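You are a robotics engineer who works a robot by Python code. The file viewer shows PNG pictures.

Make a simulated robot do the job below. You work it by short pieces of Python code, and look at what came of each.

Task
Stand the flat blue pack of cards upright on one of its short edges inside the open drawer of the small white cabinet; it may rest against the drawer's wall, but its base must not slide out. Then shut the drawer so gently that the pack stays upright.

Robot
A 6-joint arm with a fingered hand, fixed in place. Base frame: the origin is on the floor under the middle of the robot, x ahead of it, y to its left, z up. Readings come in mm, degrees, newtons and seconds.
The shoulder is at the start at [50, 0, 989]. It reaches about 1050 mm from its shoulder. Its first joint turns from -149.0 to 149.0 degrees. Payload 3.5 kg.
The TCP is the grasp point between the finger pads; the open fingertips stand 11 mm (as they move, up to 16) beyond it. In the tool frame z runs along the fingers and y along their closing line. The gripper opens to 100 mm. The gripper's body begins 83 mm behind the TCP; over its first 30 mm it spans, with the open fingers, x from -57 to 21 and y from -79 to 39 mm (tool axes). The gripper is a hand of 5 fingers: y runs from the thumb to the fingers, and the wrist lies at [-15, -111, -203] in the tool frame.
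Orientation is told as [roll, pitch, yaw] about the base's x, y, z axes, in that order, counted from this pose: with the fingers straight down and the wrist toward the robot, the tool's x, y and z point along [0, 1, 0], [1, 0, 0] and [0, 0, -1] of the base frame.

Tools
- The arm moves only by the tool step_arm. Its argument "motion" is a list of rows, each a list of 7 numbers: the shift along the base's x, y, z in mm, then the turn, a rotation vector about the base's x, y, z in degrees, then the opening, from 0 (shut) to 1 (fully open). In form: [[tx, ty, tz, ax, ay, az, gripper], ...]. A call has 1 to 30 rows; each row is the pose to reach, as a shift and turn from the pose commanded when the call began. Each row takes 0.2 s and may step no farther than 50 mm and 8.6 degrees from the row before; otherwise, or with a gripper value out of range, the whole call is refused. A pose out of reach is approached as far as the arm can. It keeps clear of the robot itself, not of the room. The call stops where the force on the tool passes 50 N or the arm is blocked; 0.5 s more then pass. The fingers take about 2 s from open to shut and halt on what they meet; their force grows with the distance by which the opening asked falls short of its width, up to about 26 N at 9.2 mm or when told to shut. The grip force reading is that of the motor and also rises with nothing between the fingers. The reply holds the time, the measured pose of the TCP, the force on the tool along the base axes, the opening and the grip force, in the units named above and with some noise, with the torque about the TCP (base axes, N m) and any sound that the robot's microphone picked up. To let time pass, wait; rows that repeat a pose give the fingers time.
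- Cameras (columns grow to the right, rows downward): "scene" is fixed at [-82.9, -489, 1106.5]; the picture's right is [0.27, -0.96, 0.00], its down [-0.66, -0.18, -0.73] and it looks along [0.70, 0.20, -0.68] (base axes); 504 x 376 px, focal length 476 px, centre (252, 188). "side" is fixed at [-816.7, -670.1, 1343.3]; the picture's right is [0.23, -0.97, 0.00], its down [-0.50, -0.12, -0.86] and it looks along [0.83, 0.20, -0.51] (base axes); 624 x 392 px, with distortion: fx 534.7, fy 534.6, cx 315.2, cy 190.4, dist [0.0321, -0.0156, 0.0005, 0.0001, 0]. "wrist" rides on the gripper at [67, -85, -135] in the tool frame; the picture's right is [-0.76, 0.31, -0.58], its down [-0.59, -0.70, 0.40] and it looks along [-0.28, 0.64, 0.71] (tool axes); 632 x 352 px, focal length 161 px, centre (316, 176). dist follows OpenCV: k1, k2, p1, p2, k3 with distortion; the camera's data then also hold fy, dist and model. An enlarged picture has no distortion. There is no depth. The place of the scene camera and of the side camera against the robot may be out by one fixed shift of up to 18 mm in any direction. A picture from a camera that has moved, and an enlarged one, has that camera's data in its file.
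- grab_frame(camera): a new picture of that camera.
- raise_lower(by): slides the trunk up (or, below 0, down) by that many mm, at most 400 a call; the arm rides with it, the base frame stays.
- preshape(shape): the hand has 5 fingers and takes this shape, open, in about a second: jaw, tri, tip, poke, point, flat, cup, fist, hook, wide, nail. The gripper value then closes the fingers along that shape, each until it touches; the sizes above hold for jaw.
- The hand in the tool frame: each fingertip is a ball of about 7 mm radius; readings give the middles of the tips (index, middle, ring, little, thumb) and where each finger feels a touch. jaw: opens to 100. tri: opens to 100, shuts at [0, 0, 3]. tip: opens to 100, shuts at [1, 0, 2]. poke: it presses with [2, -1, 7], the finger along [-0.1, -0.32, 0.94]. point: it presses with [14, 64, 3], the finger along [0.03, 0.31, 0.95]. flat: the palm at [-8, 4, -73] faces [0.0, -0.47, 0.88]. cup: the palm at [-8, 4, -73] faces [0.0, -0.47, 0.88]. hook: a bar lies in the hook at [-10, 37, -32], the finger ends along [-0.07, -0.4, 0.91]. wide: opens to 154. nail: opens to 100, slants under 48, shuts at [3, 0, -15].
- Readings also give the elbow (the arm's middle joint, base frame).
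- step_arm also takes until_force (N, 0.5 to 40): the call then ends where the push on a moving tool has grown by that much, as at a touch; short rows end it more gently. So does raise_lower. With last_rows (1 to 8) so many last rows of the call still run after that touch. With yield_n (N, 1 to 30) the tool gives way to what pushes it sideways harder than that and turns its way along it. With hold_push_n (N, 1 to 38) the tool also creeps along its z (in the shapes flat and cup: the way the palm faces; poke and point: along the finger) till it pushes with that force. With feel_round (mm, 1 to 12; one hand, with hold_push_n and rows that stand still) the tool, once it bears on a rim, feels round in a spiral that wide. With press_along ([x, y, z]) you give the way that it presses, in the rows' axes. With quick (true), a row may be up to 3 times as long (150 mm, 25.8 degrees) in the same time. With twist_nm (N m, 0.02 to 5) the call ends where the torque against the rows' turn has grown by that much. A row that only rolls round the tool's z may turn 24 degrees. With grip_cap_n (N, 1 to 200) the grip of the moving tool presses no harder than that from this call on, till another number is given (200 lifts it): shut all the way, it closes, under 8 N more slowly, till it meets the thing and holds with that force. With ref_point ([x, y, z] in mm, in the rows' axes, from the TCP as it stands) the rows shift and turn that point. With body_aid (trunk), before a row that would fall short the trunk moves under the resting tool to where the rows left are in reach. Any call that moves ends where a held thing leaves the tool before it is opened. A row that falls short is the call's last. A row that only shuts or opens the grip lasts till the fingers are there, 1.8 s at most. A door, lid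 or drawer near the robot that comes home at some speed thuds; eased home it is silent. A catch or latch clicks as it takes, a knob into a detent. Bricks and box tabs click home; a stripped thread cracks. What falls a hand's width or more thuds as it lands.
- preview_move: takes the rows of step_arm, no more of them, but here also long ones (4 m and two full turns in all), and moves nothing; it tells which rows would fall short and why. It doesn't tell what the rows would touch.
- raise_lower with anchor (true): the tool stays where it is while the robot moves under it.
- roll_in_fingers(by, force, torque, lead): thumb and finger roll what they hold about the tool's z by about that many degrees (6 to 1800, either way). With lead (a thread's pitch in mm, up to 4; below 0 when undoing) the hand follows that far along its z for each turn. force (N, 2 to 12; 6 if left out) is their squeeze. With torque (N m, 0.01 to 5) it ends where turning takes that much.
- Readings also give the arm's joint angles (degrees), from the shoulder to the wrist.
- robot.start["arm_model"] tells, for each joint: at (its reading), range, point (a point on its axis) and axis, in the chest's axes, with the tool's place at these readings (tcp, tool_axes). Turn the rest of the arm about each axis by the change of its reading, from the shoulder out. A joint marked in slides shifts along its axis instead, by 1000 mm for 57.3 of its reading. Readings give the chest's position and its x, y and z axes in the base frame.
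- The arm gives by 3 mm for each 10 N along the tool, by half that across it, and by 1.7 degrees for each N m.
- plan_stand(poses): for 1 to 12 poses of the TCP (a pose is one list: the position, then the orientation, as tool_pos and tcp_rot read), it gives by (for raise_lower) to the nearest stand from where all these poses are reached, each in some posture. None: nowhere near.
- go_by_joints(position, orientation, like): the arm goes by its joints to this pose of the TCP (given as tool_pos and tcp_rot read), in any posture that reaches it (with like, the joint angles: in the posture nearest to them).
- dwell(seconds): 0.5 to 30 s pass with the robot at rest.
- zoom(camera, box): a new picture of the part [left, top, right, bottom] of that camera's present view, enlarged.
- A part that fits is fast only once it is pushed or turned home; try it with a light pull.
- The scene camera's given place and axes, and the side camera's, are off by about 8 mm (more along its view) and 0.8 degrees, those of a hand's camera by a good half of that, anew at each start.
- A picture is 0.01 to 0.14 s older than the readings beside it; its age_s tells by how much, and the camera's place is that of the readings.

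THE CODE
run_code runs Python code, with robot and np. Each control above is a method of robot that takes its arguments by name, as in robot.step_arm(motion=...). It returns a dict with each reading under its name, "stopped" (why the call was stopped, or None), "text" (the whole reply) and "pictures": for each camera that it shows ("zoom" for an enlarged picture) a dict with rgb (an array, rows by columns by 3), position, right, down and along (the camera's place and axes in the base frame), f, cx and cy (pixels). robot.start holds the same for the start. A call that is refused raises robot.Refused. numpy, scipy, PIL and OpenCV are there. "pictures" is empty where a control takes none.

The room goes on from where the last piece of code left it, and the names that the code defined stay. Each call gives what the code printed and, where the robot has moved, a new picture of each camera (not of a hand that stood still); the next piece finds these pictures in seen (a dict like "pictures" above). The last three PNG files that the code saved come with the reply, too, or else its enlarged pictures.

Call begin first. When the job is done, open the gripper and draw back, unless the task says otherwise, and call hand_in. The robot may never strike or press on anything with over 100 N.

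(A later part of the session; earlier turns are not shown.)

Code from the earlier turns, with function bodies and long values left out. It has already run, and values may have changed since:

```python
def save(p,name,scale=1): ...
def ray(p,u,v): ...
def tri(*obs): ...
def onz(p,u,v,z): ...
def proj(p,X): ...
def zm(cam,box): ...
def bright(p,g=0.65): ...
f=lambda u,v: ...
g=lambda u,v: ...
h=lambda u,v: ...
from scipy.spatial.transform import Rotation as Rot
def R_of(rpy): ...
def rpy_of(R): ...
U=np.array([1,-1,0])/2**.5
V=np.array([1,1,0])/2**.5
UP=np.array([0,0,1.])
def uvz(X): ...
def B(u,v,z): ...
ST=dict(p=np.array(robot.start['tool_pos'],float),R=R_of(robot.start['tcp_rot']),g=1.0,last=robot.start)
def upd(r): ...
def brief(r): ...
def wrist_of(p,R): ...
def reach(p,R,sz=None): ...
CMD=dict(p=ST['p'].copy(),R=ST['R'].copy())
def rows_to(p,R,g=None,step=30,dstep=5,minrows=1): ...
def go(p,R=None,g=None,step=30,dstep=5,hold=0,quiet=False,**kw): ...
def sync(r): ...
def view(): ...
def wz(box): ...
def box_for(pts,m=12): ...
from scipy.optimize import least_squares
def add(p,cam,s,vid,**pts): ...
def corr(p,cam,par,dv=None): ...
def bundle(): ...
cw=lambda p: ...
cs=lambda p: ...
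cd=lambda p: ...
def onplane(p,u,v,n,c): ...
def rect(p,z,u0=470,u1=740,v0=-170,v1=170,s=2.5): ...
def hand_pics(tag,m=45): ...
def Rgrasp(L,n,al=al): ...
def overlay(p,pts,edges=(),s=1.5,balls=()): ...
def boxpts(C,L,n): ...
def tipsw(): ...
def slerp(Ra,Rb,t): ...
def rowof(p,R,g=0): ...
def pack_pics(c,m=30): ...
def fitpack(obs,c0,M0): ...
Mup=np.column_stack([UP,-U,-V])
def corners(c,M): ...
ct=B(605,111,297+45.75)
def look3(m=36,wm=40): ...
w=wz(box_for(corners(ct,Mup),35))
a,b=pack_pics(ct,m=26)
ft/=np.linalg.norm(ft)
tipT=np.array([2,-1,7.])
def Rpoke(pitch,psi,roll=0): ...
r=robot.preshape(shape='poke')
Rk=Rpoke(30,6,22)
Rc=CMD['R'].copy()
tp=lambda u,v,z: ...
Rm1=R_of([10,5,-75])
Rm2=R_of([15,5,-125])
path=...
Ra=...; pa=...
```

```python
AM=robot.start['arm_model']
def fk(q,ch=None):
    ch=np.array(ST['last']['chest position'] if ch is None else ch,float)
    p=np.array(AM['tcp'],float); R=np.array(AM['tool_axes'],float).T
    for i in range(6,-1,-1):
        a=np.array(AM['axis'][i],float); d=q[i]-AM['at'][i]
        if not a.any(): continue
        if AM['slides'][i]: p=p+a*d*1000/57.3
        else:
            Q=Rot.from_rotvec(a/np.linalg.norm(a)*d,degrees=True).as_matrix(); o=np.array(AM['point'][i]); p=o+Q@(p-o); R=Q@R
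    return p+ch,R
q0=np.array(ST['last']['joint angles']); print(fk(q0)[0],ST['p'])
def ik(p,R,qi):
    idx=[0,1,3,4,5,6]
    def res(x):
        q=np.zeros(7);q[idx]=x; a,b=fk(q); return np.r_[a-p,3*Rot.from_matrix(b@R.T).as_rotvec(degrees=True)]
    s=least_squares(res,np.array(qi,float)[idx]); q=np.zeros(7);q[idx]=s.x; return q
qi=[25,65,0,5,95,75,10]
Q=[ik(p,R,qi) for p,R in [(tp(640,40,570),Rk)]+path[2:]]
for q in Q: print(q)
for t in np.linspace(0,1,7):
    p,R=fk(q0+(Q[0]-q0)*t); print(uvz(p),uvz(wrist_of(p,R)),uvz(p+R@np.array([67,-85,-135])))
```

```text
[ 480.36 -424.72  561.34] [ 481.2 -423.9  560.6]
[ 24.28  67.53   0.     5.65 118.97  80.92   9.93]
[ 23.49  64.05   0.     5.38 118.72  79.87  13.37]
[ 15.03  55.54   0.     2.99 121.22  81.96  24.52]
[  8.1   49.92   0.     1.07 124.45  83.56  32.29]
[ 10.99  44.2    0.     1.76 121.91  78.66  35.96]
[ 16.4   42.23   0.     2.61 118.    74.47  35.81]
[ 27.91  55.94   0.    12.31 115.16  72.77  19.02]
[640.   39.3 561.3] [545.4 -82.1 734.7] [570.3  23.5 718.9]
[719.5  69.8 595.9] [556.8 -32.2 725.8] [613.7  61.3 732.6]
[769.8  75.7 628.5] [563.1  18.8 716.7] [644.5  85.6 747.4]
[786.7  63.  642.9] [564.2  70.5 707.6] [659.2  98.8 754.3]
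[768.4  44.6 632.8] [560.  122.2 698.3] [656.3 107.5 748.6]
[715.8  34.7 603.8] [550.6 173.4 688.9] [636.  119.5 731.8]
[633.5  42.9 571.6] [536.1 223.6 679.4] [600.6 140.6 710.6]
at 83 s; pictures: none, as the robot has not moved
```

```python
r=robot.go_by_joints(position=[float(x) for x in tp(640,40,570)],orientation=[float(x) for x in rpy_of(Rk)],like=[float(x) for x in Q[0]]); sync(r); print(r['text'])
print(robot.preview_move(motion=[rowof(p,R,ST['g']) for p,R in path[2:]])['text'])
```

```text
t 86.7 pos [479.2, -418.0, 571.2] uvz [634.4  43.3 571.2] rot [59.4, 9.9, -169.6] F [0.5, 0.4, 0.7] gap 0.0 gf 0.0 stop None
time_s: 86.7
tool_pos: [479.2, -418.0, 571.2]
tcp_rot: [59.4, 9.9, -169.6]
ft_force: [0.5, 0.4, 0.7]
wrist_torque: [-0.01, 0.0, 0.02]
finger_gap: 0.0
gripper_force: 0.0
shape: poke
fingertips: [[3.3, 0.9, 0.6], [-8.7, -10.6, -32.4], [-23.9, -16.9, -40.9], [-35.0, -16.1, -47.6], [7.2, -3.8, -38.7]]
joint angles: [24.4, 67.7, 0.0, 5.6, 119.1, 80.9, 9.7]
elbow: [450.1, -183.7, 717.1]
trunk travel left (down, up): [-397.0, 313.0]
chest position: [0.6, -0.3, 900.1]
chest axes: [[1.0, 0.0, -0.0005], [0.0, 1.0, 0.0], [0.0005, 0.0, 1.0]]
every row is in reach
fingertips at the last pose, as now bent (base frame): [[497.0, -468.0, 406.0], [502.0, -433.0, 414.0], [505.0, -417.0, 407.0], [504.0, -405.0, 401.0], [492.0, -437.0, 430.0]]
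at 87 s; pictures: scene, wrist, side
```

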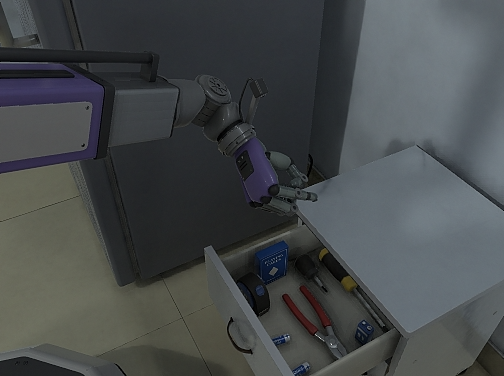

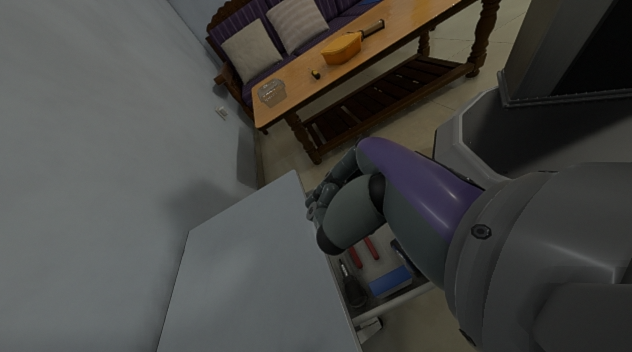

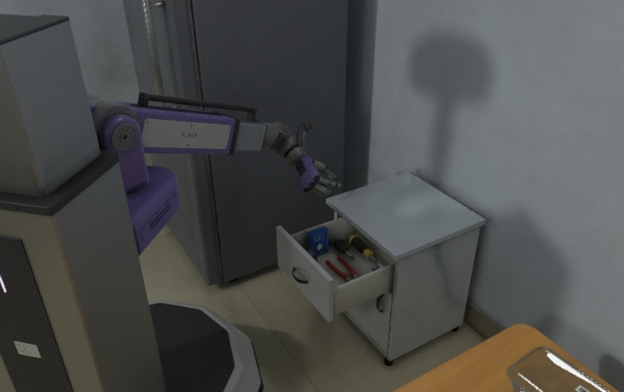

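```python
print(np.array([uvz(Rk[:,i]*100) for i in range(3)]))
for p,R in [(tp(520,70,510),Rk),(tp(445,80,480),Rk),(tp(435,50,430),Rk),(tp(450,20,400),Rk)]:
    r=go(p,R,step=12,until_force=4 if p[2]<450 else None) if p[2]<450 else go(p,R,step=15)
    if r['stopped']: break
print(r['text'])
a,b=pack_pics(B(480,40,400),m=45); save(bright(a),'a.png',1.5);save(bright(b),'b.png',1.5)
w=wz([220,100,420,300]); save(bright(w),'c.png',1.5)
```

```text
[[ 33.3 -41.   84.9]
 [-55.8 -81.2 -17.3]
 [ 76.  -41.6 -49.9]]
t 89.3 pos [414.2, -310.2, 512.3] uvz [512.2  73.5 512.3] rot [59.6, 9.8, -169.5] F [0.3, -0.7, 0.1] gap 0.0 gf 0.1 stop None
t 91.0 pos [368.1, -250.9, 483.5] uvz [437.7  82.9 483.5] rot [59.6, 9.8, -169.4] F [0.5, 0.4, 0.6] gap 0.0 gf 0.0 stop None
t 93.8 pos [340.2, -265.0, 432.7] uvz [427.9  53.2 432.7] rot [59.6, 9.9, -169.5] F [-0.1, -0.4, 0.3] gap 0.0 gf 0.1 stop None
t 96.0 pos [328.2, -297.1, 401.7] uvz [442.2  22.  401.7] rot [59.6, 9.8, -169.5] F [-0.1, -0.9, -0.1] gap 0.0 gf 0.1 stop None
time_s: 96.0
tool_pos: [328.2, -297.1, 401.7]
tcp_rot: [59.6, 9.8, -169.5]
ft_force: [-0.1, -0.9, -0.1]
wrist_torque: [-0.05, -0.04, 0.01]
finger_gap: 0.0
gripper_force: 0.1
shape: poke
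fingertips: [[3.3, 0.9, 0.6], [-8.7, -10.6, -32.4], [-23.9, -16.9, -40.9], [-35.0, -16.1, -47.6], [7.2, -3.8, -38.7]]
joint angles: [16.5, 42.0, 0.0, 2.6, 117.7, 74.3, 36.0]
elbow: [322.4, -80.6, 584.4]
joints allow a turn about the tool's z of: [30.0, -20.0]
trunk travel left (down, up): [-397.0, 313.0]
chest position: [-0.5, -0.1, 899.5]
chest axes: [[1.0, 0.0, -0.0002], [0.0, 1.0, -0.0003], [0.0002, 0.0003, 1.0]]
at 96 s; pictures: scene, wrist, side, a.png, b.png, c.png
```

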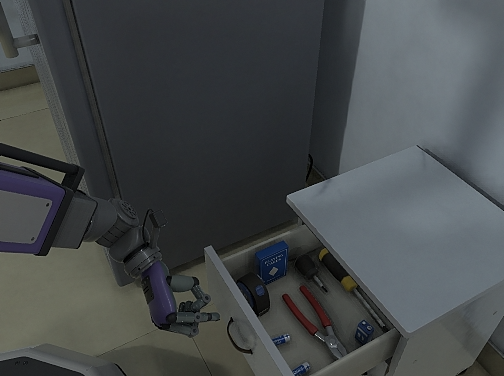

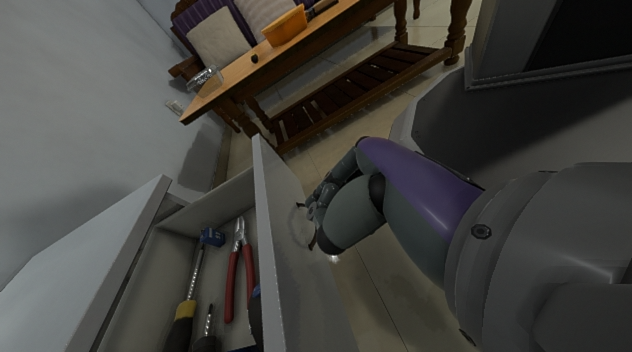

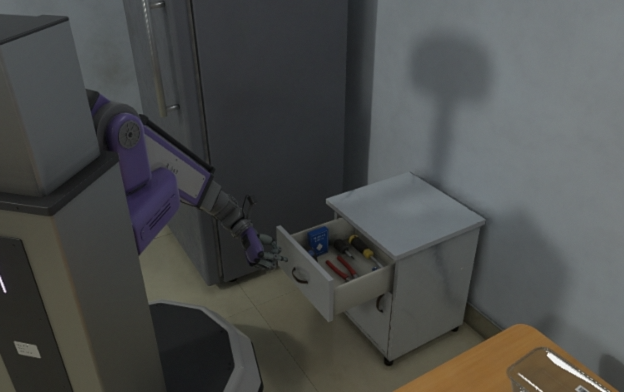

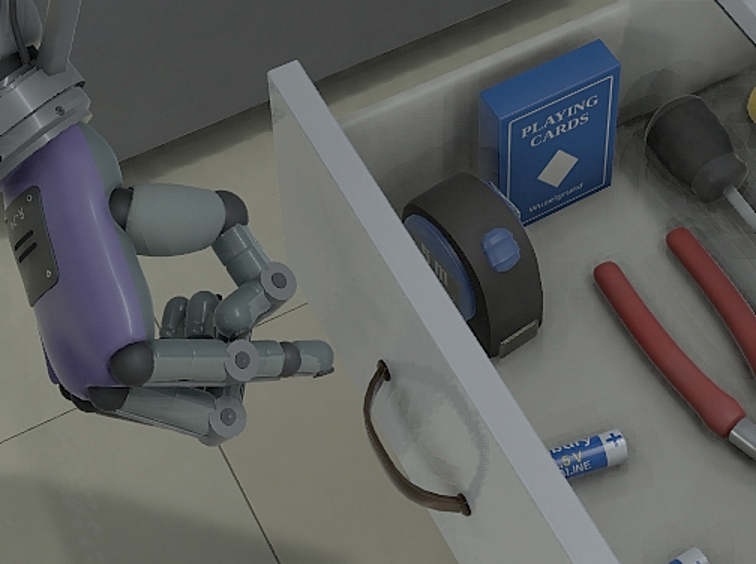

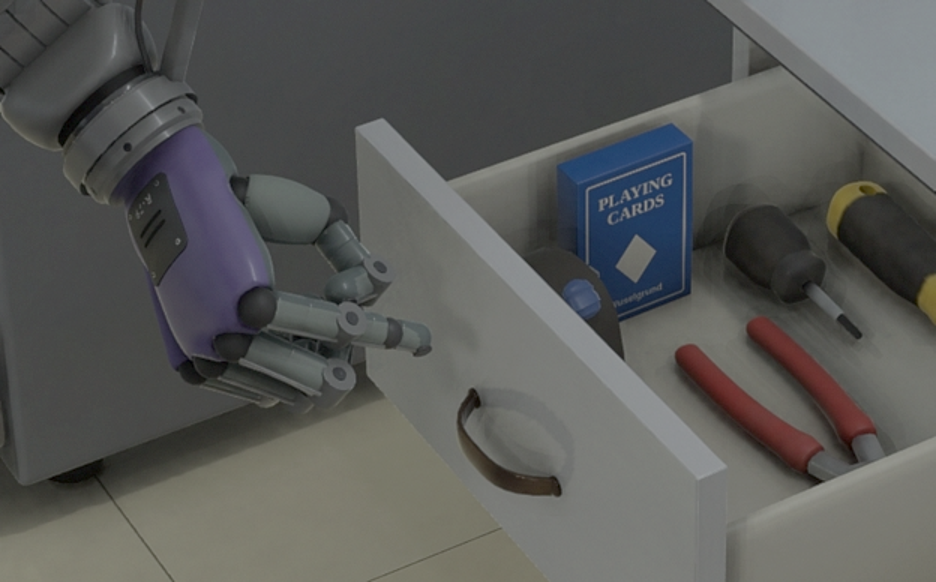

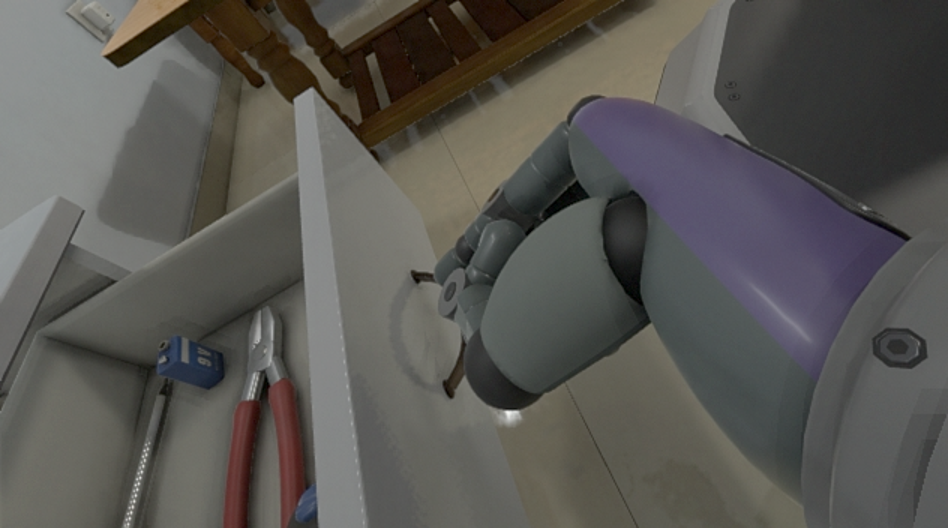

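```python
for n,sa,sb,sw in [('thumb IP',(279,281),(378,268),(452,290)),('idx PIP',(240,359),(352,319),(492,199)),('thumb MCP',(230,210),(333,212),(500,375)),('tip',(320,357),(418,337),(447,270))]:
    X,e=tri((cs(a),sa[0]/1.5,sa[1]/1.5),(cd(b),sb[0]/1.5,sb[1]/1.5),(cw(w),sw[0]/1.5,sw[1]/1.5)); print(n,uvz(X),e,ST['R'].T@(X-ST['p']))
Rk2=Rpoke(28,-6,22)
for u in (455,480,690):
    p=B(u,15,388)-Rk2@tipT; print(uvz(wrist_of(p,Rk2)),reach(p,Rk2),reach(p,Rk2,870),ik(p,Rk2,qi))
```

```text
thumb IP [438.6  43.9 428.1] [0.7, 1.7, 2.4] [ 12.32 -20.32 -25.  ]
idx PIP [411.9  18.2 428.2] [2.2, 1.5, 3.5] [ 13.97  15.48 -34.61]
thumb MCP [433.7  78.8 437.1] [0.9, 0.2, 0.9] [  4.08 -47.46 -47.84]
tip [443.4  18.3 405.2] [1.1, 1.6, 2.6] [4.9  1.68 0.76]
[311.5 172.6 493.1] {'d': 509, 'pitch': np.float64(-52.9), 'bend': np.float64(64.1)} {'d': 486, 'pitch': np.float64(-50.8), 'bend': np.float64(64.7)} [ 18.43  37.23   0.     1.77 105.37  64.31  39.24]
[336.5 172.6 493.1] {'d': 523, 'pitch': np.float64(-50.9), 'bend': np.float64(63.4)} {'d': 501, 'pitch': np.float64(-48.8), 'bend': np.float64(64.0)} [ 20.36  39.19   0.     2.57 104.93  63.67  36.79]
[546.5 172.6 493.1] {'d': 666, 'pitch': np.float64(-37.6), 'bend': np.float64(60.4)} {'d': 649, 'pitch': np.float64(-35.5), 'bend': np.float64(60.9)} [ 29.87  52.48   0.    10.77 106.01  60.6   20.27]
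at 96 s; pictures: none, as the robot has not moved
```

```python
r=robot.raise_lower(by=-25,anchor=True); sync(r)
Rk2=Rpoke(28,-5,22); tq=lambda u:B(u,15,388)-Rk2@tipT
print(reach(tq(462),Rk2)); print(robot.preview_move(motion=[rowof(tq(462),Rk2,ST['g']),rowof(tq(690),Rk2,ST['g'])])['text'])
r=go(tq(462),Rk2,step=4,dstep=1.5,hold=1)
r=go(tq(490),Rk2,step=1.2,until_force=2.5); print(r['text'])
a,b=pack_pics(B(520,40,380),m=45); save(bright(a),'a.png',1.5);save(bright(b),'b.png',1.5)
```

```text
t 97.0 pos [328.6, -296.7, 401.8] uvz [442.2  22.6 401.8] rot [59.6, 9.9, -169.5] F [-0.9, 0.0, 1.1] gap 0.0 gf 0.1 stop None
{'d': 499, 'pitch': np.float64(-50.5), 'bend': np.float64(65.1)}
every row is in reach
fingertips at the last pose, as now bent (base frame): [[494.0, -474.0, 392.0], [492.0, -438.0, 399.0], [492.0, -422.0, 391.0], [489.0, -411.0, 385.0], [482.0, -444.0, 414.0]]
t 99.8 pos [334.1, -310.5, 390.3] uvz [455.8  16.7 390.3] rot [61.5, 11.2, -158.2] F [0.5, 0.3, 0.8] gap 0.0 gf 0.0 stop None
!! stopped in row 17: the force on the tool changed by as much as was asked; the commanded pose now lies on the row's line, as far along as the tool got 11.2
time_s: 103.6
tool_pos: [344.7, -322.5, 388.7]
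tcp_rot: [61.5, 11.2, -158.2]
ft_force: [0.3, 0.2, -0.3]
wrist_torque: [0.02, -0.02, 0.02]
finger_gap: 0.0
gripper_force: 0.0
shape: poke
fingertips: [[2.5, 2.3, -0.7], [-8.7, -10.6, -32.4], [-23.9, -16.9, -40.9], [-35.0, -16.1, -47.6], [7.2, -3.8, -38.7]]
joint angles: [20.3, 40.7, 0.0, 1.8, 106.2, 64.7, 35.8]
elbow: [298.0, -96.0, 567.8]
joints allow a turn about the tool's z of: [20.0, -10.0]
trunk travel left (down, up): [-374.0, 336.0]
chest position: [0.3, 1.2, 878.2]
chest axes: [[1.0, 0.0, -0.0001], [0.0, 1.0, -0.0003], [0.0001, 0.0003, 1.0]]
stopped in row 17: the force on the tool changed by as much as was asked; the commanded pose now lies on the row's line, as far along as the tool got
time_s: 103.6
tool_pos: [344.7, -322.5, 388.7]
tcp_rot: [61.5, 11.2, -158.2]
ft_force: [0.3, 0.2, -0.3]
wrist_torque: [0.02, -0.02, 0.02]
finger_gap: 0.0
gripper_force: 0.0
shape: poke
fingertips: [[2.5, 2.3, -0.7], [-8.7, -10.6, -32.4], [-23.9, -16.9, -40.9], [-35.0, -16.1, -47.6], [7.2, -3.8, -38.7]]
joint angles: [20.3, 40.7, 0.0, 1.8, 106.2, 64.7, 35.8]
elbow: [298.0, -96.0, 567.8]
joints allow a turn about the tool's z of: [20.0, -10.0]
trunk travel left (down, up): [-374.0, 336.0]
chest position: [0.3, 1.2, 878.2]
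chest axes: [[1.0, 0.0, -0.0001], [0.0, 1.0, -0.0003], [0.0001, 0.0003, 1.0]]
stopped in row 17: the force on the tool changed by as much as was asked; the commanded pose now lies on the row's line, as far along as the tool got
at 104 s; pictures: scene, wrist, side, a.png, b.png
```

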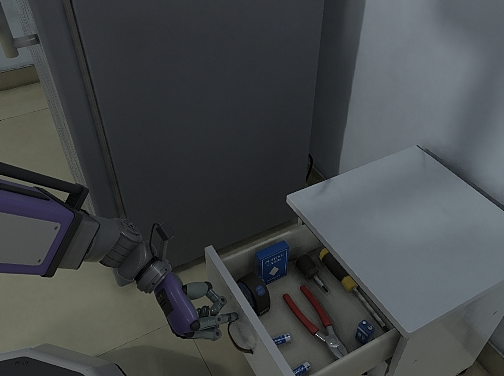

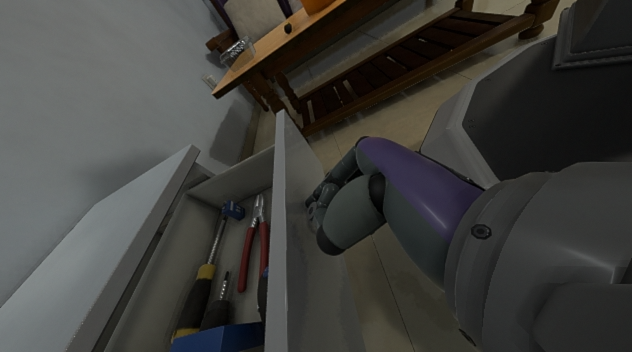

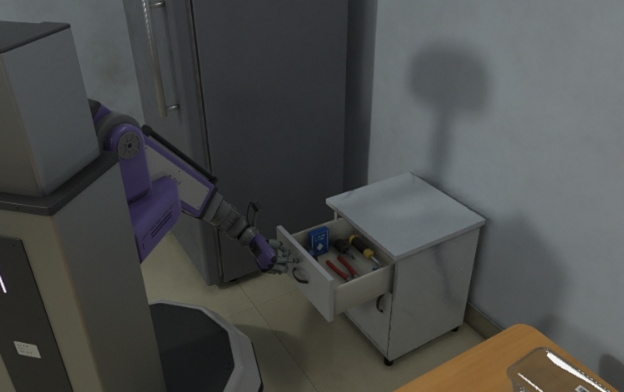

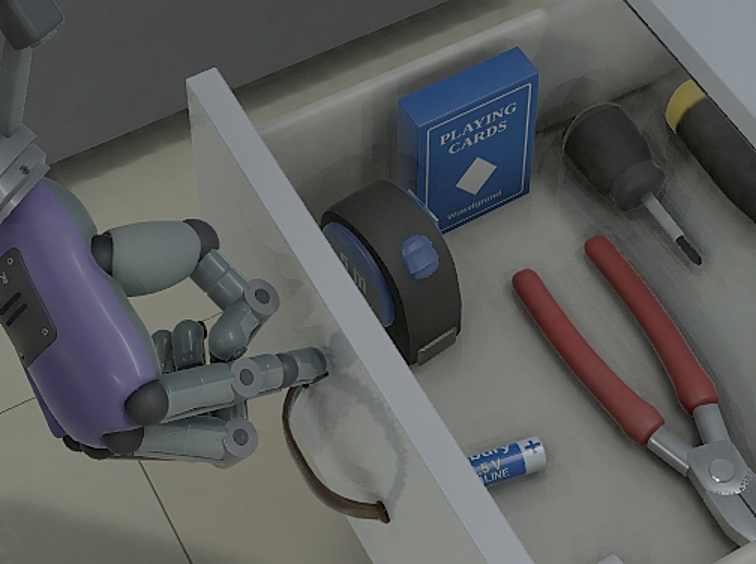

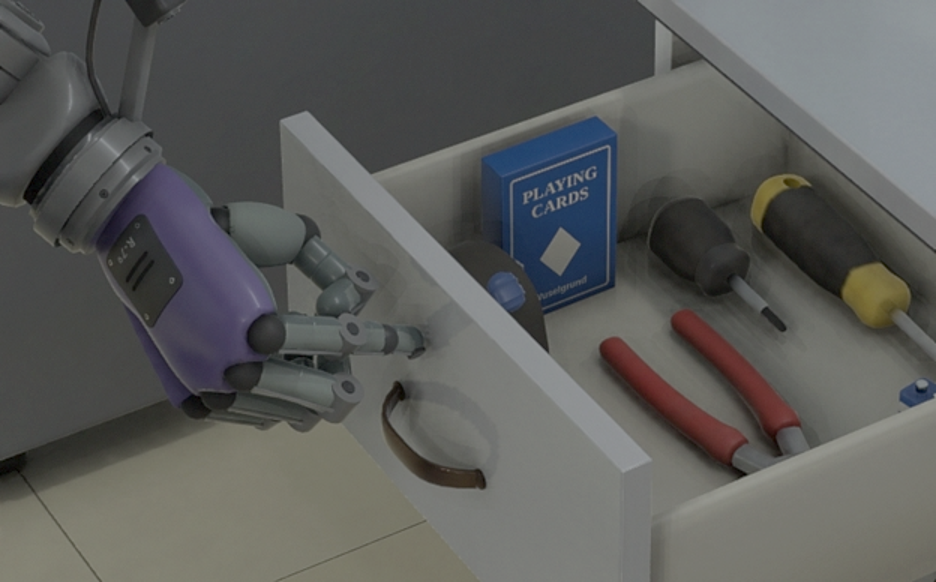

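```python
r=go(tq(486),Rk2,step=0.8,until_force=14); print(r.get('touch'),r['fingertips'][0])
if not r['stopped']:
    r=go(tq(542),Rk2,step=2,until_force=14); print(r['text'])
a,b=pack_pics(B(600,40,380),m=45); save(bright(a),'a.png',1.5);save(bright(b),'b.png',1.5)
```

```text
t 106.1 pos [350.1, -326.5, 390.2] uvz [478.4  16.7 390.2] rot [61.1, 10.8, -158.3] F [-3.0, 1.7, -1.6] gap 0.0 gf 0.1 stop None
[[5.0, 4.5, 8.4], None, None, None, None] [3.2, 2.6, 0.0]
t 112.0 pos [389.7, -366.7, 390.3] uvz [534.9  16.3 390.3] rot [61.1, 10.8, -158.3] F [-1.7, 0.8, 0.0] gap 0.0 gf 0.3 stop None
time_s: 112.0
tool_pos: [389.7, -366.7, 390.3]
tcp_rot: [61.1, 10.8, -158.3]
ft_force: [-1.7, 0.8, 0.0]
wrist_torque: [-0.02, -0.01, 0.0]
finger_gap: 0.0
gripper_force: 0.3
shape: poke
fingertips: [[4.4, -4.8, -3.3], [-8.7, -10.6, -32.4], [-23.9, -16.9, -40.9], [-35.0, -16.1, -47.6], [6.0, -3.5, -39.1]]
touch: [[6.6, -2.5, 4.9], -, -, -, -]
joint angles: [24.0, 45.5, 0.0, 4.0, 106.5, 63.8, 29.1]
elbow: [344.7, -129.6, 566.3]
joints allow a turn about the tool's z of: [80.0, -40.0]
trunk travel left (down, up): [-374.0, 336.0]
chest position: [0.3, 1.2, 878.1]
chest axes: [[1.0, 0.0, -0.0002], [0.0, 1.0, -0.0002], [0.0002, 0.0002, 1.0]]
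at 112 s; pictures: scene, wrist, side, a.png, b.png
```

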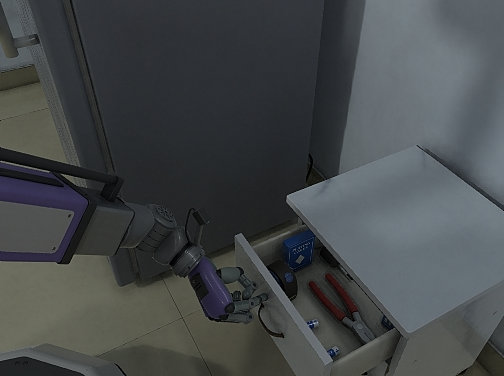

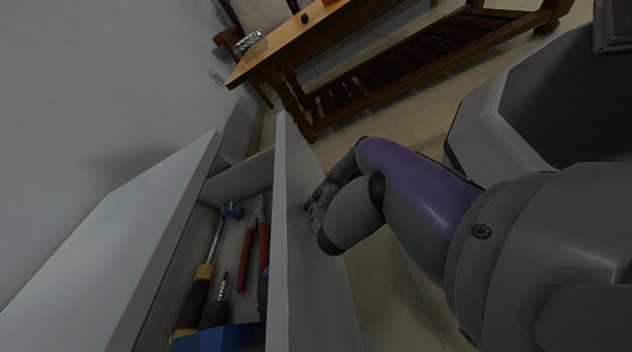

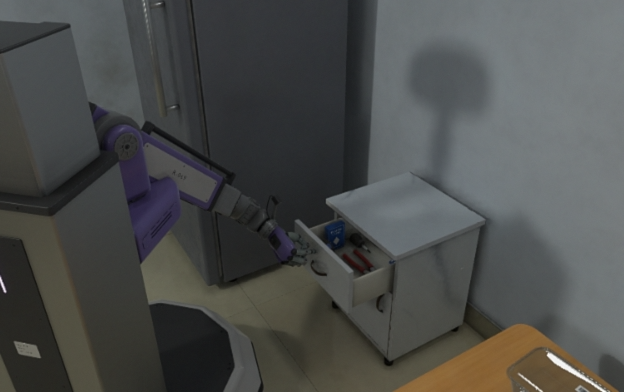

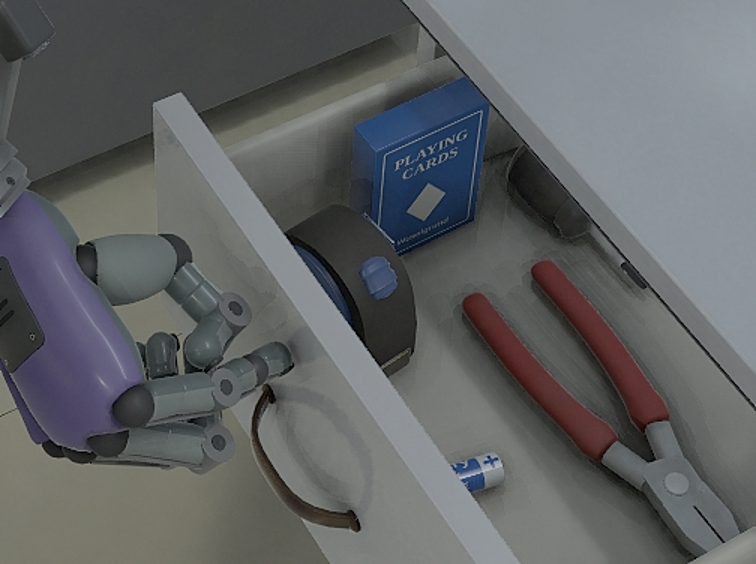

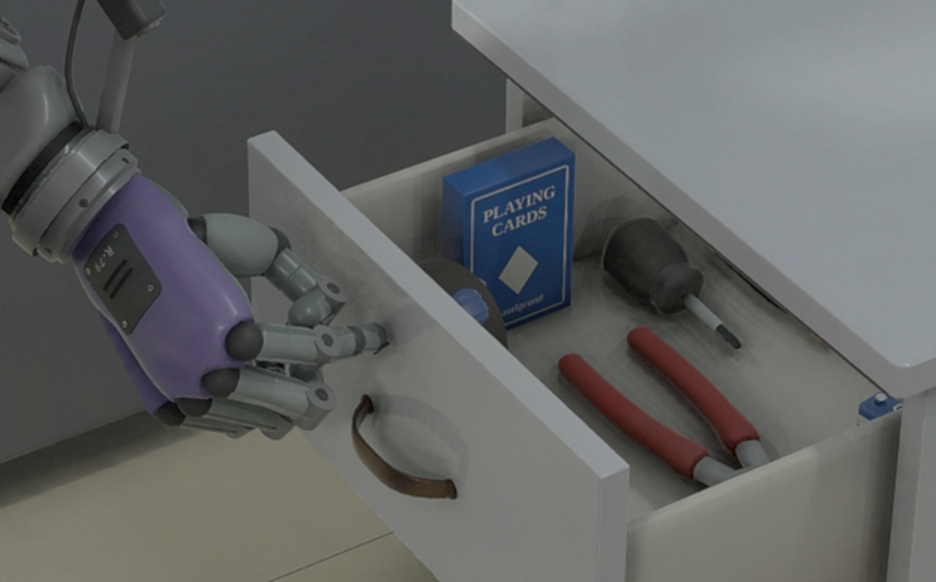

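```python
r=go(tq(598),Rk2,step=2,until_force=10); print(r.get('touch'),r['fingertips'][0])
a,b=pack_pics(B(650,60,380),m=36); save(bright(b),'a.png',1.5)
if not r['stopped']:
    r=go(tq(635),Rk2,step=2,until_force=10); print(r['text'])
a,b=pack_pics(B(680,60,390),m=36); save(bright(a),'b.png',1.5);save(bright(b),'c.png',1.5)
```

```text
t 118.1 pos [429.9, -406.2, 390.3] uvz [591.2  16.8 390.3] rot [61.2, 10.6, -158.2] F [-0.4, 2.0, 0.5] gap 0.0 gf 0.0 stop None
[[6.4, -3.9, 4.8], None, None, None, None] [4.2, -6.2, -3.2]
t 122.2 pos [455.2, -431.6, 390.8] uvz [627.1  16.7 390.8] rot [61.1, 10.6, -158.2] F [-1.2, 2.5, -0.7] gap 0.0 gf 0.1 stop None
time_s: 122.2
tool_pos: [455.2, -431.6, 390.8]
tcp_rot: [61.1, 10.6, -158.2]
ft_force: [-1.2, 2.5, -0.7]
wrist_torque: [-0.03, 0.0, 0.01]
finger_gap: 0.0
gripper_force: 0.1
shape: poke
fingertips: [[4.4, -7.2, -3.7], [-8.7, -10.6, -32.4], [-23.9, -16.9, -40.9], [-35.0, -16.1, -47.6], [6.0, -3.5, -39.1]]
touch: [[6.8, -4.4, 5.0], -, -, -, -]
joint angles: [28.0, 51.3, 0.0, 7.7, 107.0, 62.5, 21.9]
elbow: [404.0, -189.4, 554.0]
joints allow a turn about the tool's z of: [70.0, -80.0]
trunk travel left (down, up): [-374.0, 336.0]
chest position: [0.5, 1.1, 878.1]
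chest axes: [[1.0, 0.0, -0.0004], [0.0, 1.0, -0.0001], [0.0004, 0.0001, 1.0]]
at 122 s; pictures: scene, wrist, side, a.png, b.png, c.png
```

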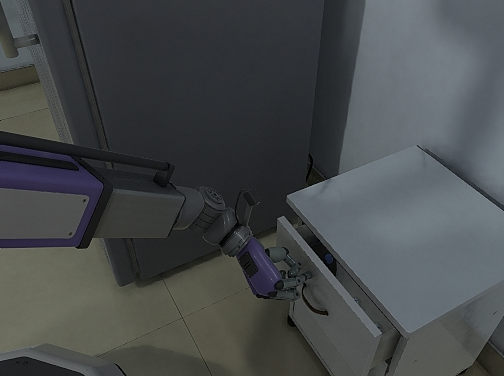

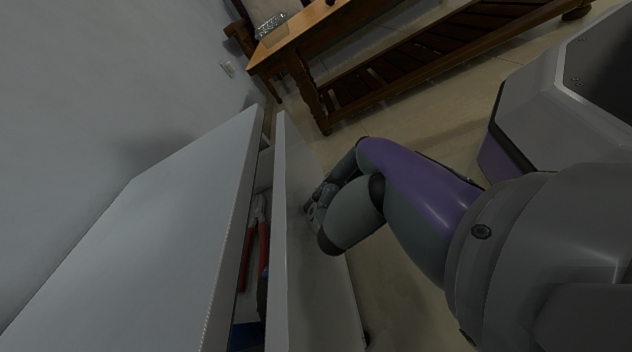

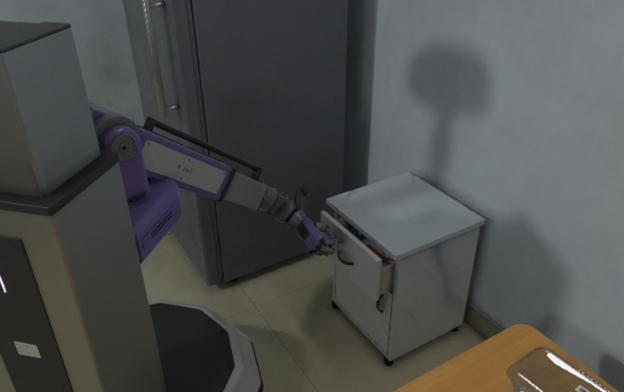

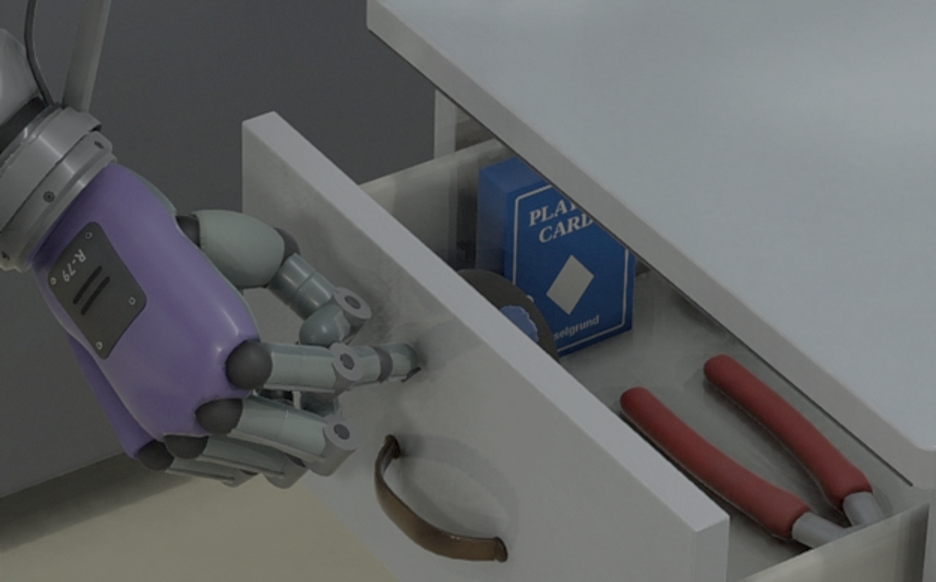

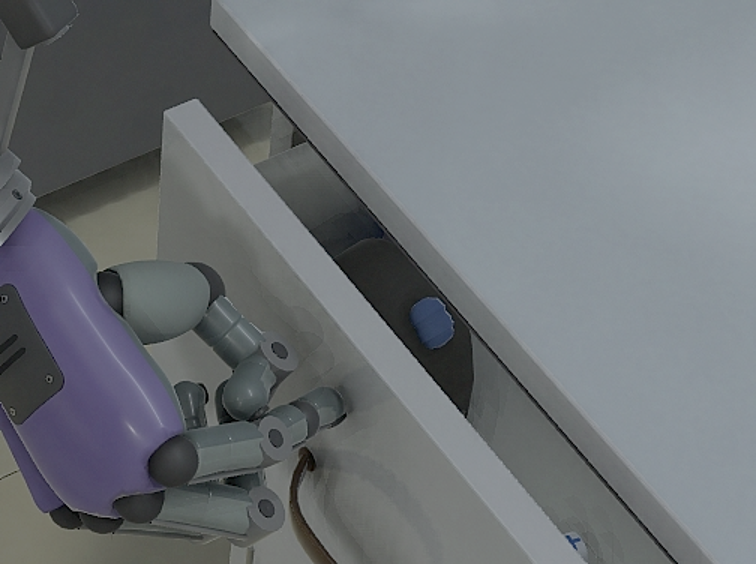

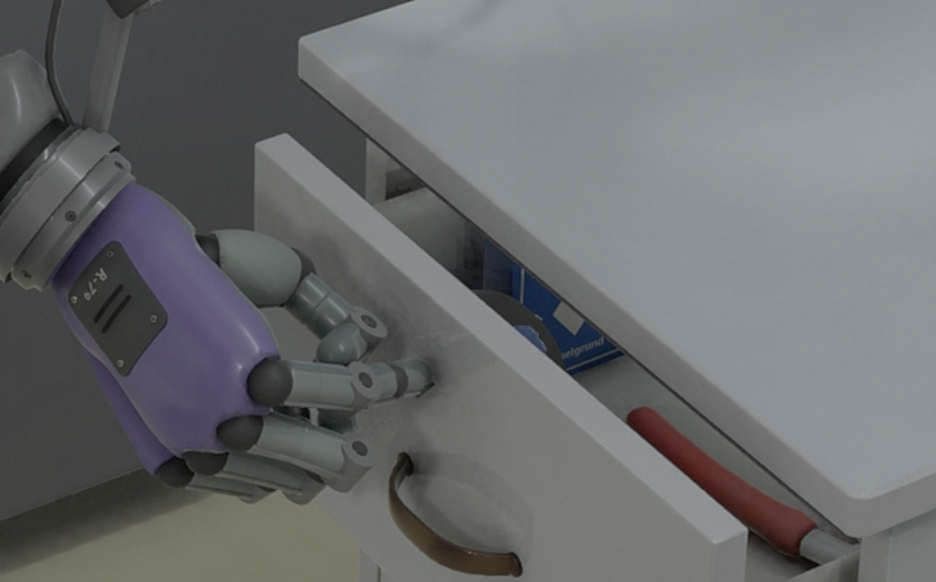

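```python
r=go(tq(665),Rk2,step=1.2,until_force=6); print(r.get('touch'),r['fingertips'][0])
a,b=pack_pics(B(690,60,390),m=36); save(bright(b),'a.png',1.5)
if not r['stopped']:
    r=go(tq(694),Rk2,step=1.0,until_force=6); print(r['text'])
a,b=pack_pics(B(690,0,380),m=55); save(bright(a),'b.png',1.5);save(bright(b),'c.png',1.5)
```

```text
t 127.5 pos [476.3, -453.2, 390.2] uvz [657.3  16.3 390.2] rot [61.1, 10.5, -158.4] F [-2.5, 1.5, 1.6] gap 0.0 gf 0.0 stop None
[[7.5, -4.0, 4.7], None, None, None, None] [3.6, -6.5, -2.0]
t 134.0 pos [498.1, -473.2, 390.1] uvz [686.8  17.6 390.1] rot [61.1, 10.5, -158.4] F [-2.7, 1.4, -0.7] gap 0.0 gf 0.1 stop None
time_s: 134.0
tool_pos: [498.1, -473.2, 390.1]
tcp_rot: [61.1, 10.5, -158.4]
ft_force: [-2.7, 1.4, -0.7]
wrist_torque: [-0.03, -0.03, -0.02]
finger_gap: 0.0
gripper_force: 0.1
shape: poke
fingertips: [[3.6, -6.5, -2.0], [-8.7, -10.6, -32.4], [-23.9, -16.9, -40.9], [-35.0, -16.1, -47.6], [6.0, -3.5, -39.1]]
touch: [[6.6, -3.2, 5.2], -, -, -, -]
joint angles: [29.8, 54.4, 0.0, 10.4, 107.7, 62.1, 18.1]
elbow: [444.2, -224.4, 552.0]
joints allow a turn about the tool's z of: [70.0, -250.0]
trunk travel left (down, up): [-374.0, 336.0]
chest position: [0.5, 1.0, 878.2]
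chest axes: [[1.0, 0.0, -0.0004], [0.0, 1.0, 0.0], [0.0004, 0.0, 1.0]]
at 134 s; pictures: scene, wrist, side, a.png, b.png, c.png
```

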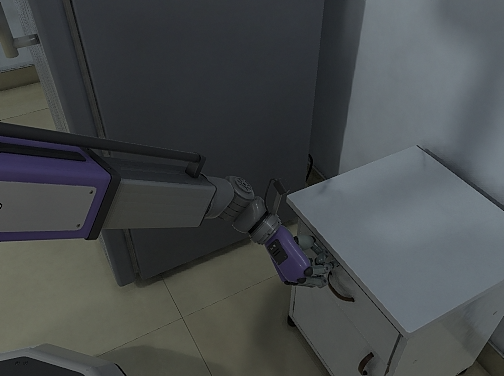

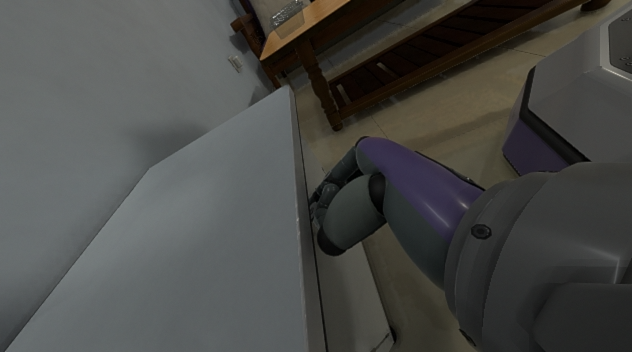

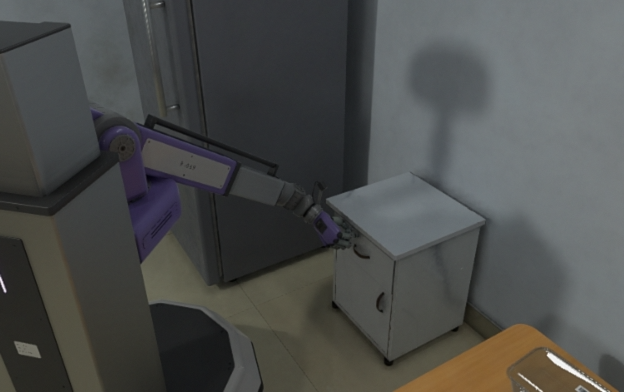

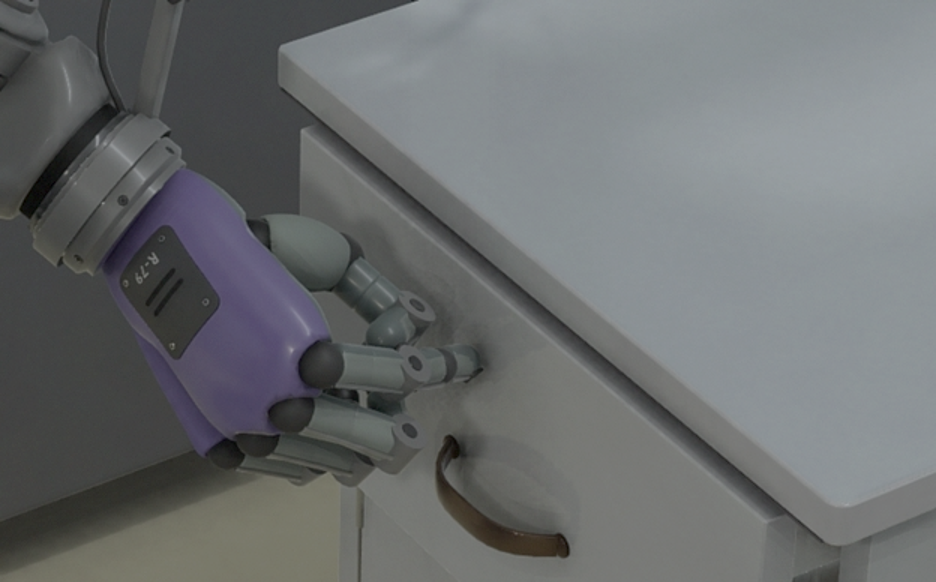

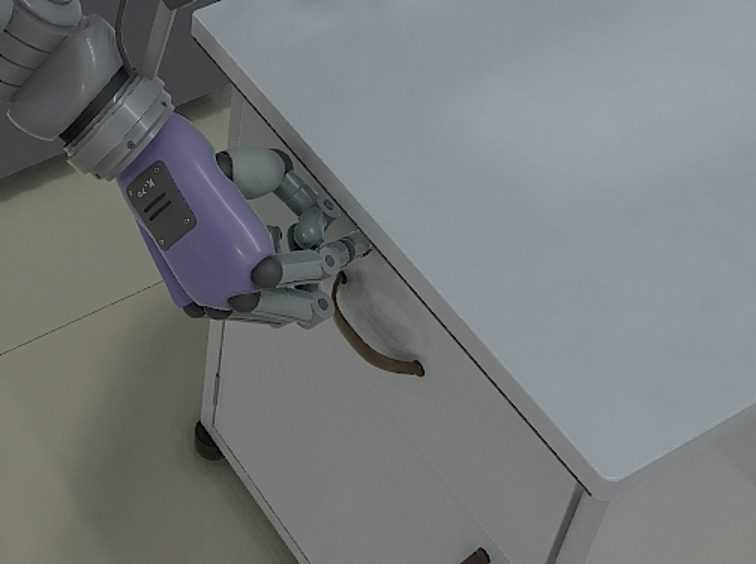

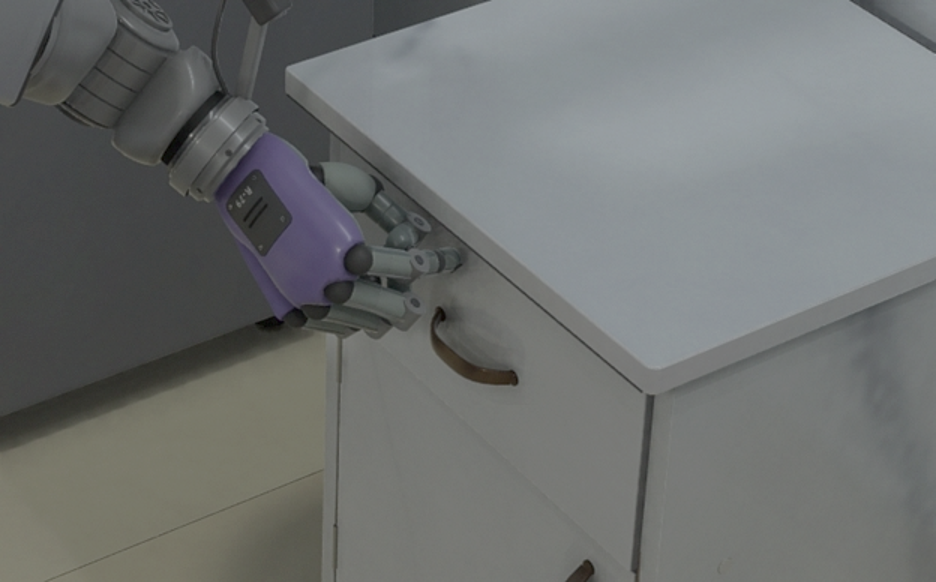

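```python
r=go(tq(706),Rk2,step=0.5,until_force=4); print(r['text'])
r=robot.dwell(seconds=0.6); upd(r); print(uvz(r['tool_pos']),r['mean force'],r.get('touch'))
a,b=pack_pics(B(690,-60,340),m=45); save(bright(a),'b.png',1.5);save(bright(b),'c.png',1.5)
w=wz([240,130,420,352]); save(bright(w),'a.png',1.5)
```

```text
!! stopped in row 10: the force on the tool changed by as much as was asked; the commanded pose now lies on the row's line, as far along as the tool got 8.9
time_s: 136.4
tool_pos: [499.4, -476.7, 388.2]
tcp_rot: [60.9, 10.7, -158.3]
ft_force: [-5.0, 4.0, -3.2]
wrist_torque: [-0.02, -0.01, -0.01]
finger_gap: 0.0
gripper_force: 0.1
shape: poke
fingertips: [[4.8, -6.3, -3.6], [-8.7, -10.6, -32.4], [-23.9, -16.9, -40.9], [-35.0, -16.1, -47.6], [6.0, -3.5, -39.1]]
touch: [[9.0, -4.7, 5.3], -, -, -, -]
joint angles: [29.9, 54.5, 0.0, 10.5, 107.8, 62.1, 18.0]
elbow: [446.5, -227.2, 551.3]
joints allow a turn about the tool's z of: [70.0, -250.0]
trunk travel left (down, up): [-374.0, 336.0]
chest position: [0.6, 1.0, 878.1]
chest axes: [[1.0, 0.0, -0.0004], [0.0, 1.0, 0.0], [0.0004, 0.0, 1.0]]
stopped in row 10: the force on the tool changed by as much as was asked; the commanded pose now lies on the row's line, as far along as the tool got
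time_s: 136.4
tool_pos: [499.4, -476.7, 388.2]
tcp_rot: [60.9, 10.7, -158.3]
ft_force: [-5.0, 4.0, -3.2]
wrist_torque: [-0.02, -0.01, -0.01]
finger_gap: 0.0
gripper_force: 0.1
shape: poke
fingertips: [[4.8, -6.3, -3.6], [-8.7, -10.6, -32.4], [-23.9, -16.9, -40.9], [-35.0, -16.1, -47.6], [6.0, -3.5, -39.1]]
touch: [[9.0, -4.7, 5.3], -, -, -, -]
joint angles: [29.9, 54.5, 0.0, 10.5, 107.8, 62.1, 18.0]
elbow: [446.5, -227.2, 551.3]
joints allow a turn about the tool's z of: [70.0, -250.0]
trunk travel left (down, up): [-374.0, 336.0]
chest position: [0.6, 1.0, 878.1]
chest axes: [[1.0, 0.0, -0.0004], [0.0, 1.0, 0.0], [0.0004, 0.0, 1.0]]
stopped in row 10: the force on the tool changed by as much as was asked; the commanded pose now lies on the row's line, as far along as the tool got
[691.1  18.2 388. ] [-3.13, 2.23, 0.09] [[7.2, -3.8, 4.5], None, None, None, None]
at 137 s; pictures: scene, wrist, side, b.png, c.png, a.png
```

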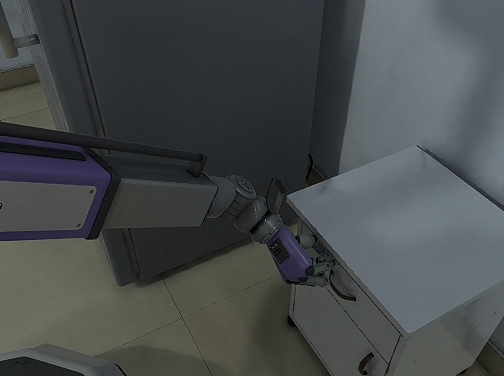

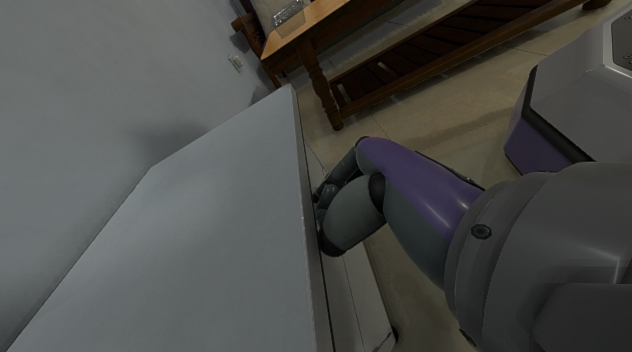

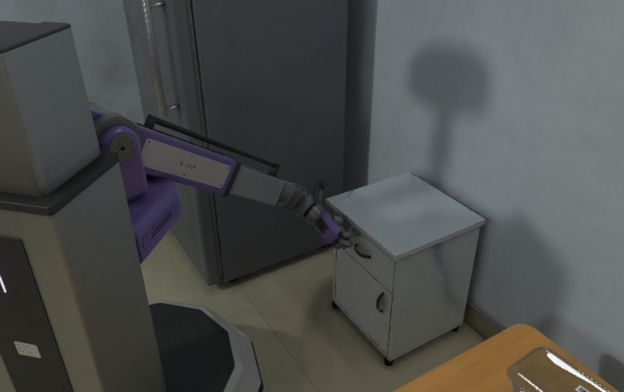

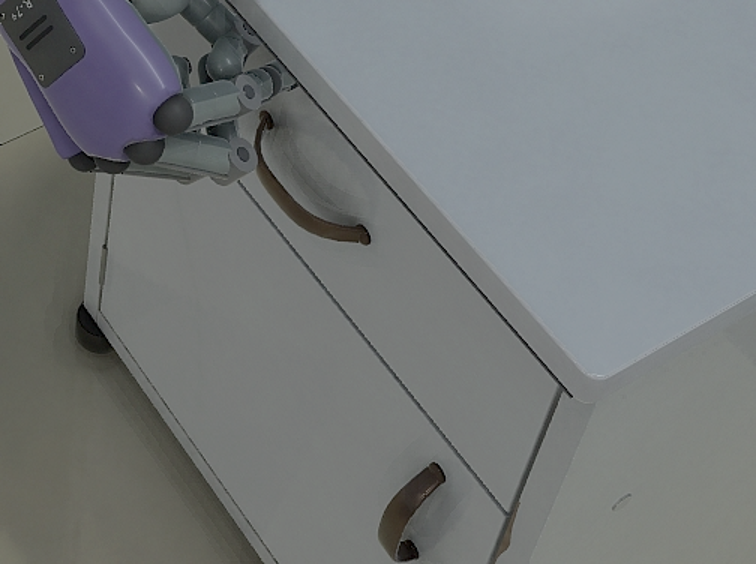

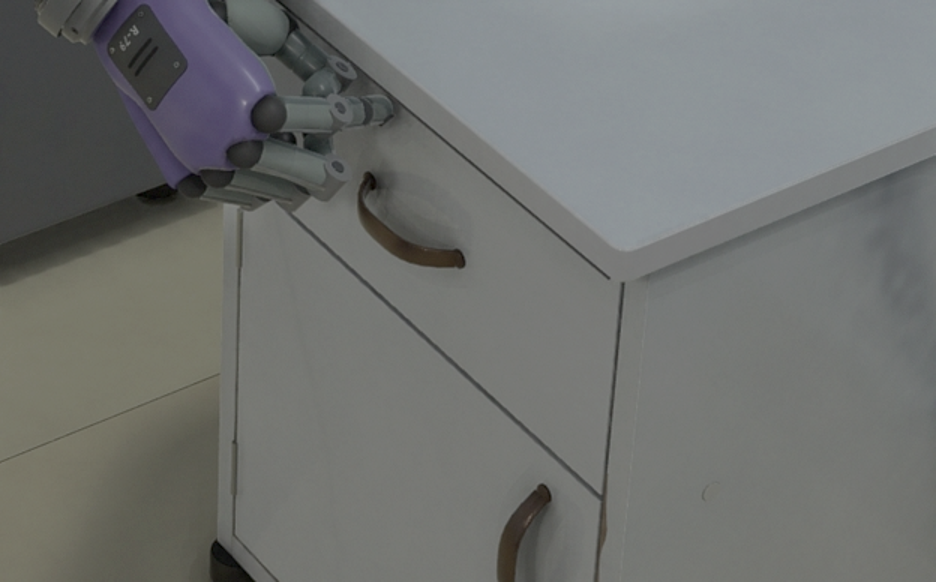

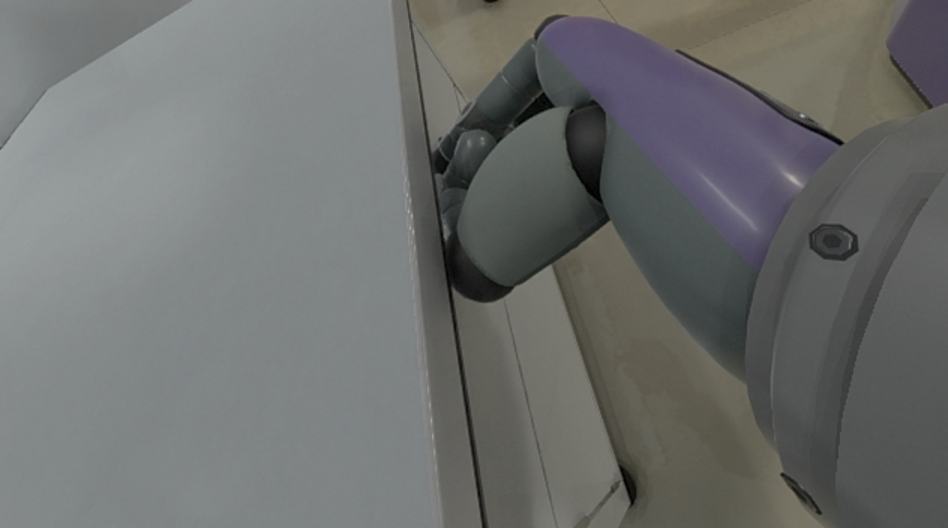

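```python
r=go(tq(660),Rk2,step=3)
r=go(B(560,30,470),Rk2,step=12)
r=go(B(560,30,540),Rk2,step=15)
r=robot.preshape(shape='jaw'); upd(r); ST['g']=1
r=go(CMD['p'],g=1,hold=3)
r=robot.dwell(seconds=3); upd(r); print(r['text'])
a=zm('scene',[270,180,450,376]); b=zm('side',[310,165,500,370]); save(bright(a),'a.png',1.5);save(bright(b),'b.png',1.5)
```

```text
t 140.1 pos [474.4, -449.8, 390.4] uvz [653.5  17.4 390.4] rot [61.5, 10.6, -158.1] F [-0.6, -0.2, -0.2] gap 0.0 gf 0.1 stop None
t 142.7 pos [418.1, -373.2, 472.1] uvz [559.5  31.7 472.1] rot [61.5, 10.6, -158.1] F [-0.6, 0.3, 0.4] gap 0.0 gf 0.1 stop None
t 144.2 pos [420.0, -374.9, 540.6] uvz [562.1  31.9 540.6] rot [61.5, 10.6, -158.3] F [-0.4, -1.0, 0.7] gap 0.0 gf 0.2 stop None
t 146.3 pos [420.0, -374.8, 540.6] uvz [562.   32.  540.6] rot [61.6, 10.6, -158.1] F [0.2, -0.8, 0.1] gap 99.1 gf 0.0 stop None
time_s: 149.3
tool_pos: [420.0, -374.8, 540.6]
tcp_rot: [61.6, 10.6, -158.1]
ft_force: [-0.1, 0.3, -0.1]
mean force: [0.0, -0.03, 0.17]
wrist_torque: [-0.01, -0.02, 0.0]
finger_gap: 99.1
gripper_force: 0.0
shape: jaw
fingertips: [[6.1, 54.9, 0.3], [-12.4, 57.2, 2.9], [-28.4, 58.2, -0.2], [-43.0, 53.2, -21.4], [-0.3, -57.6, 3.3]]
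joint angles: [23.4, 60.8, 0.0, 0.3, 112.5, 69.4, 14.0]
elbow: [358.9, -134.7, 694.8]
trunk travel left (down, up): [-374.0, 336.0]
chest position: [0.5, 1.1, 878.2]
chest axes: [[1.0, 0.0, -0.0003], [0.0, 1.0, -0.0002], [0.0003, 0.0002, 1.0]]
at 149 s; pictures: scene, wrist, side, a.png, b.png
```

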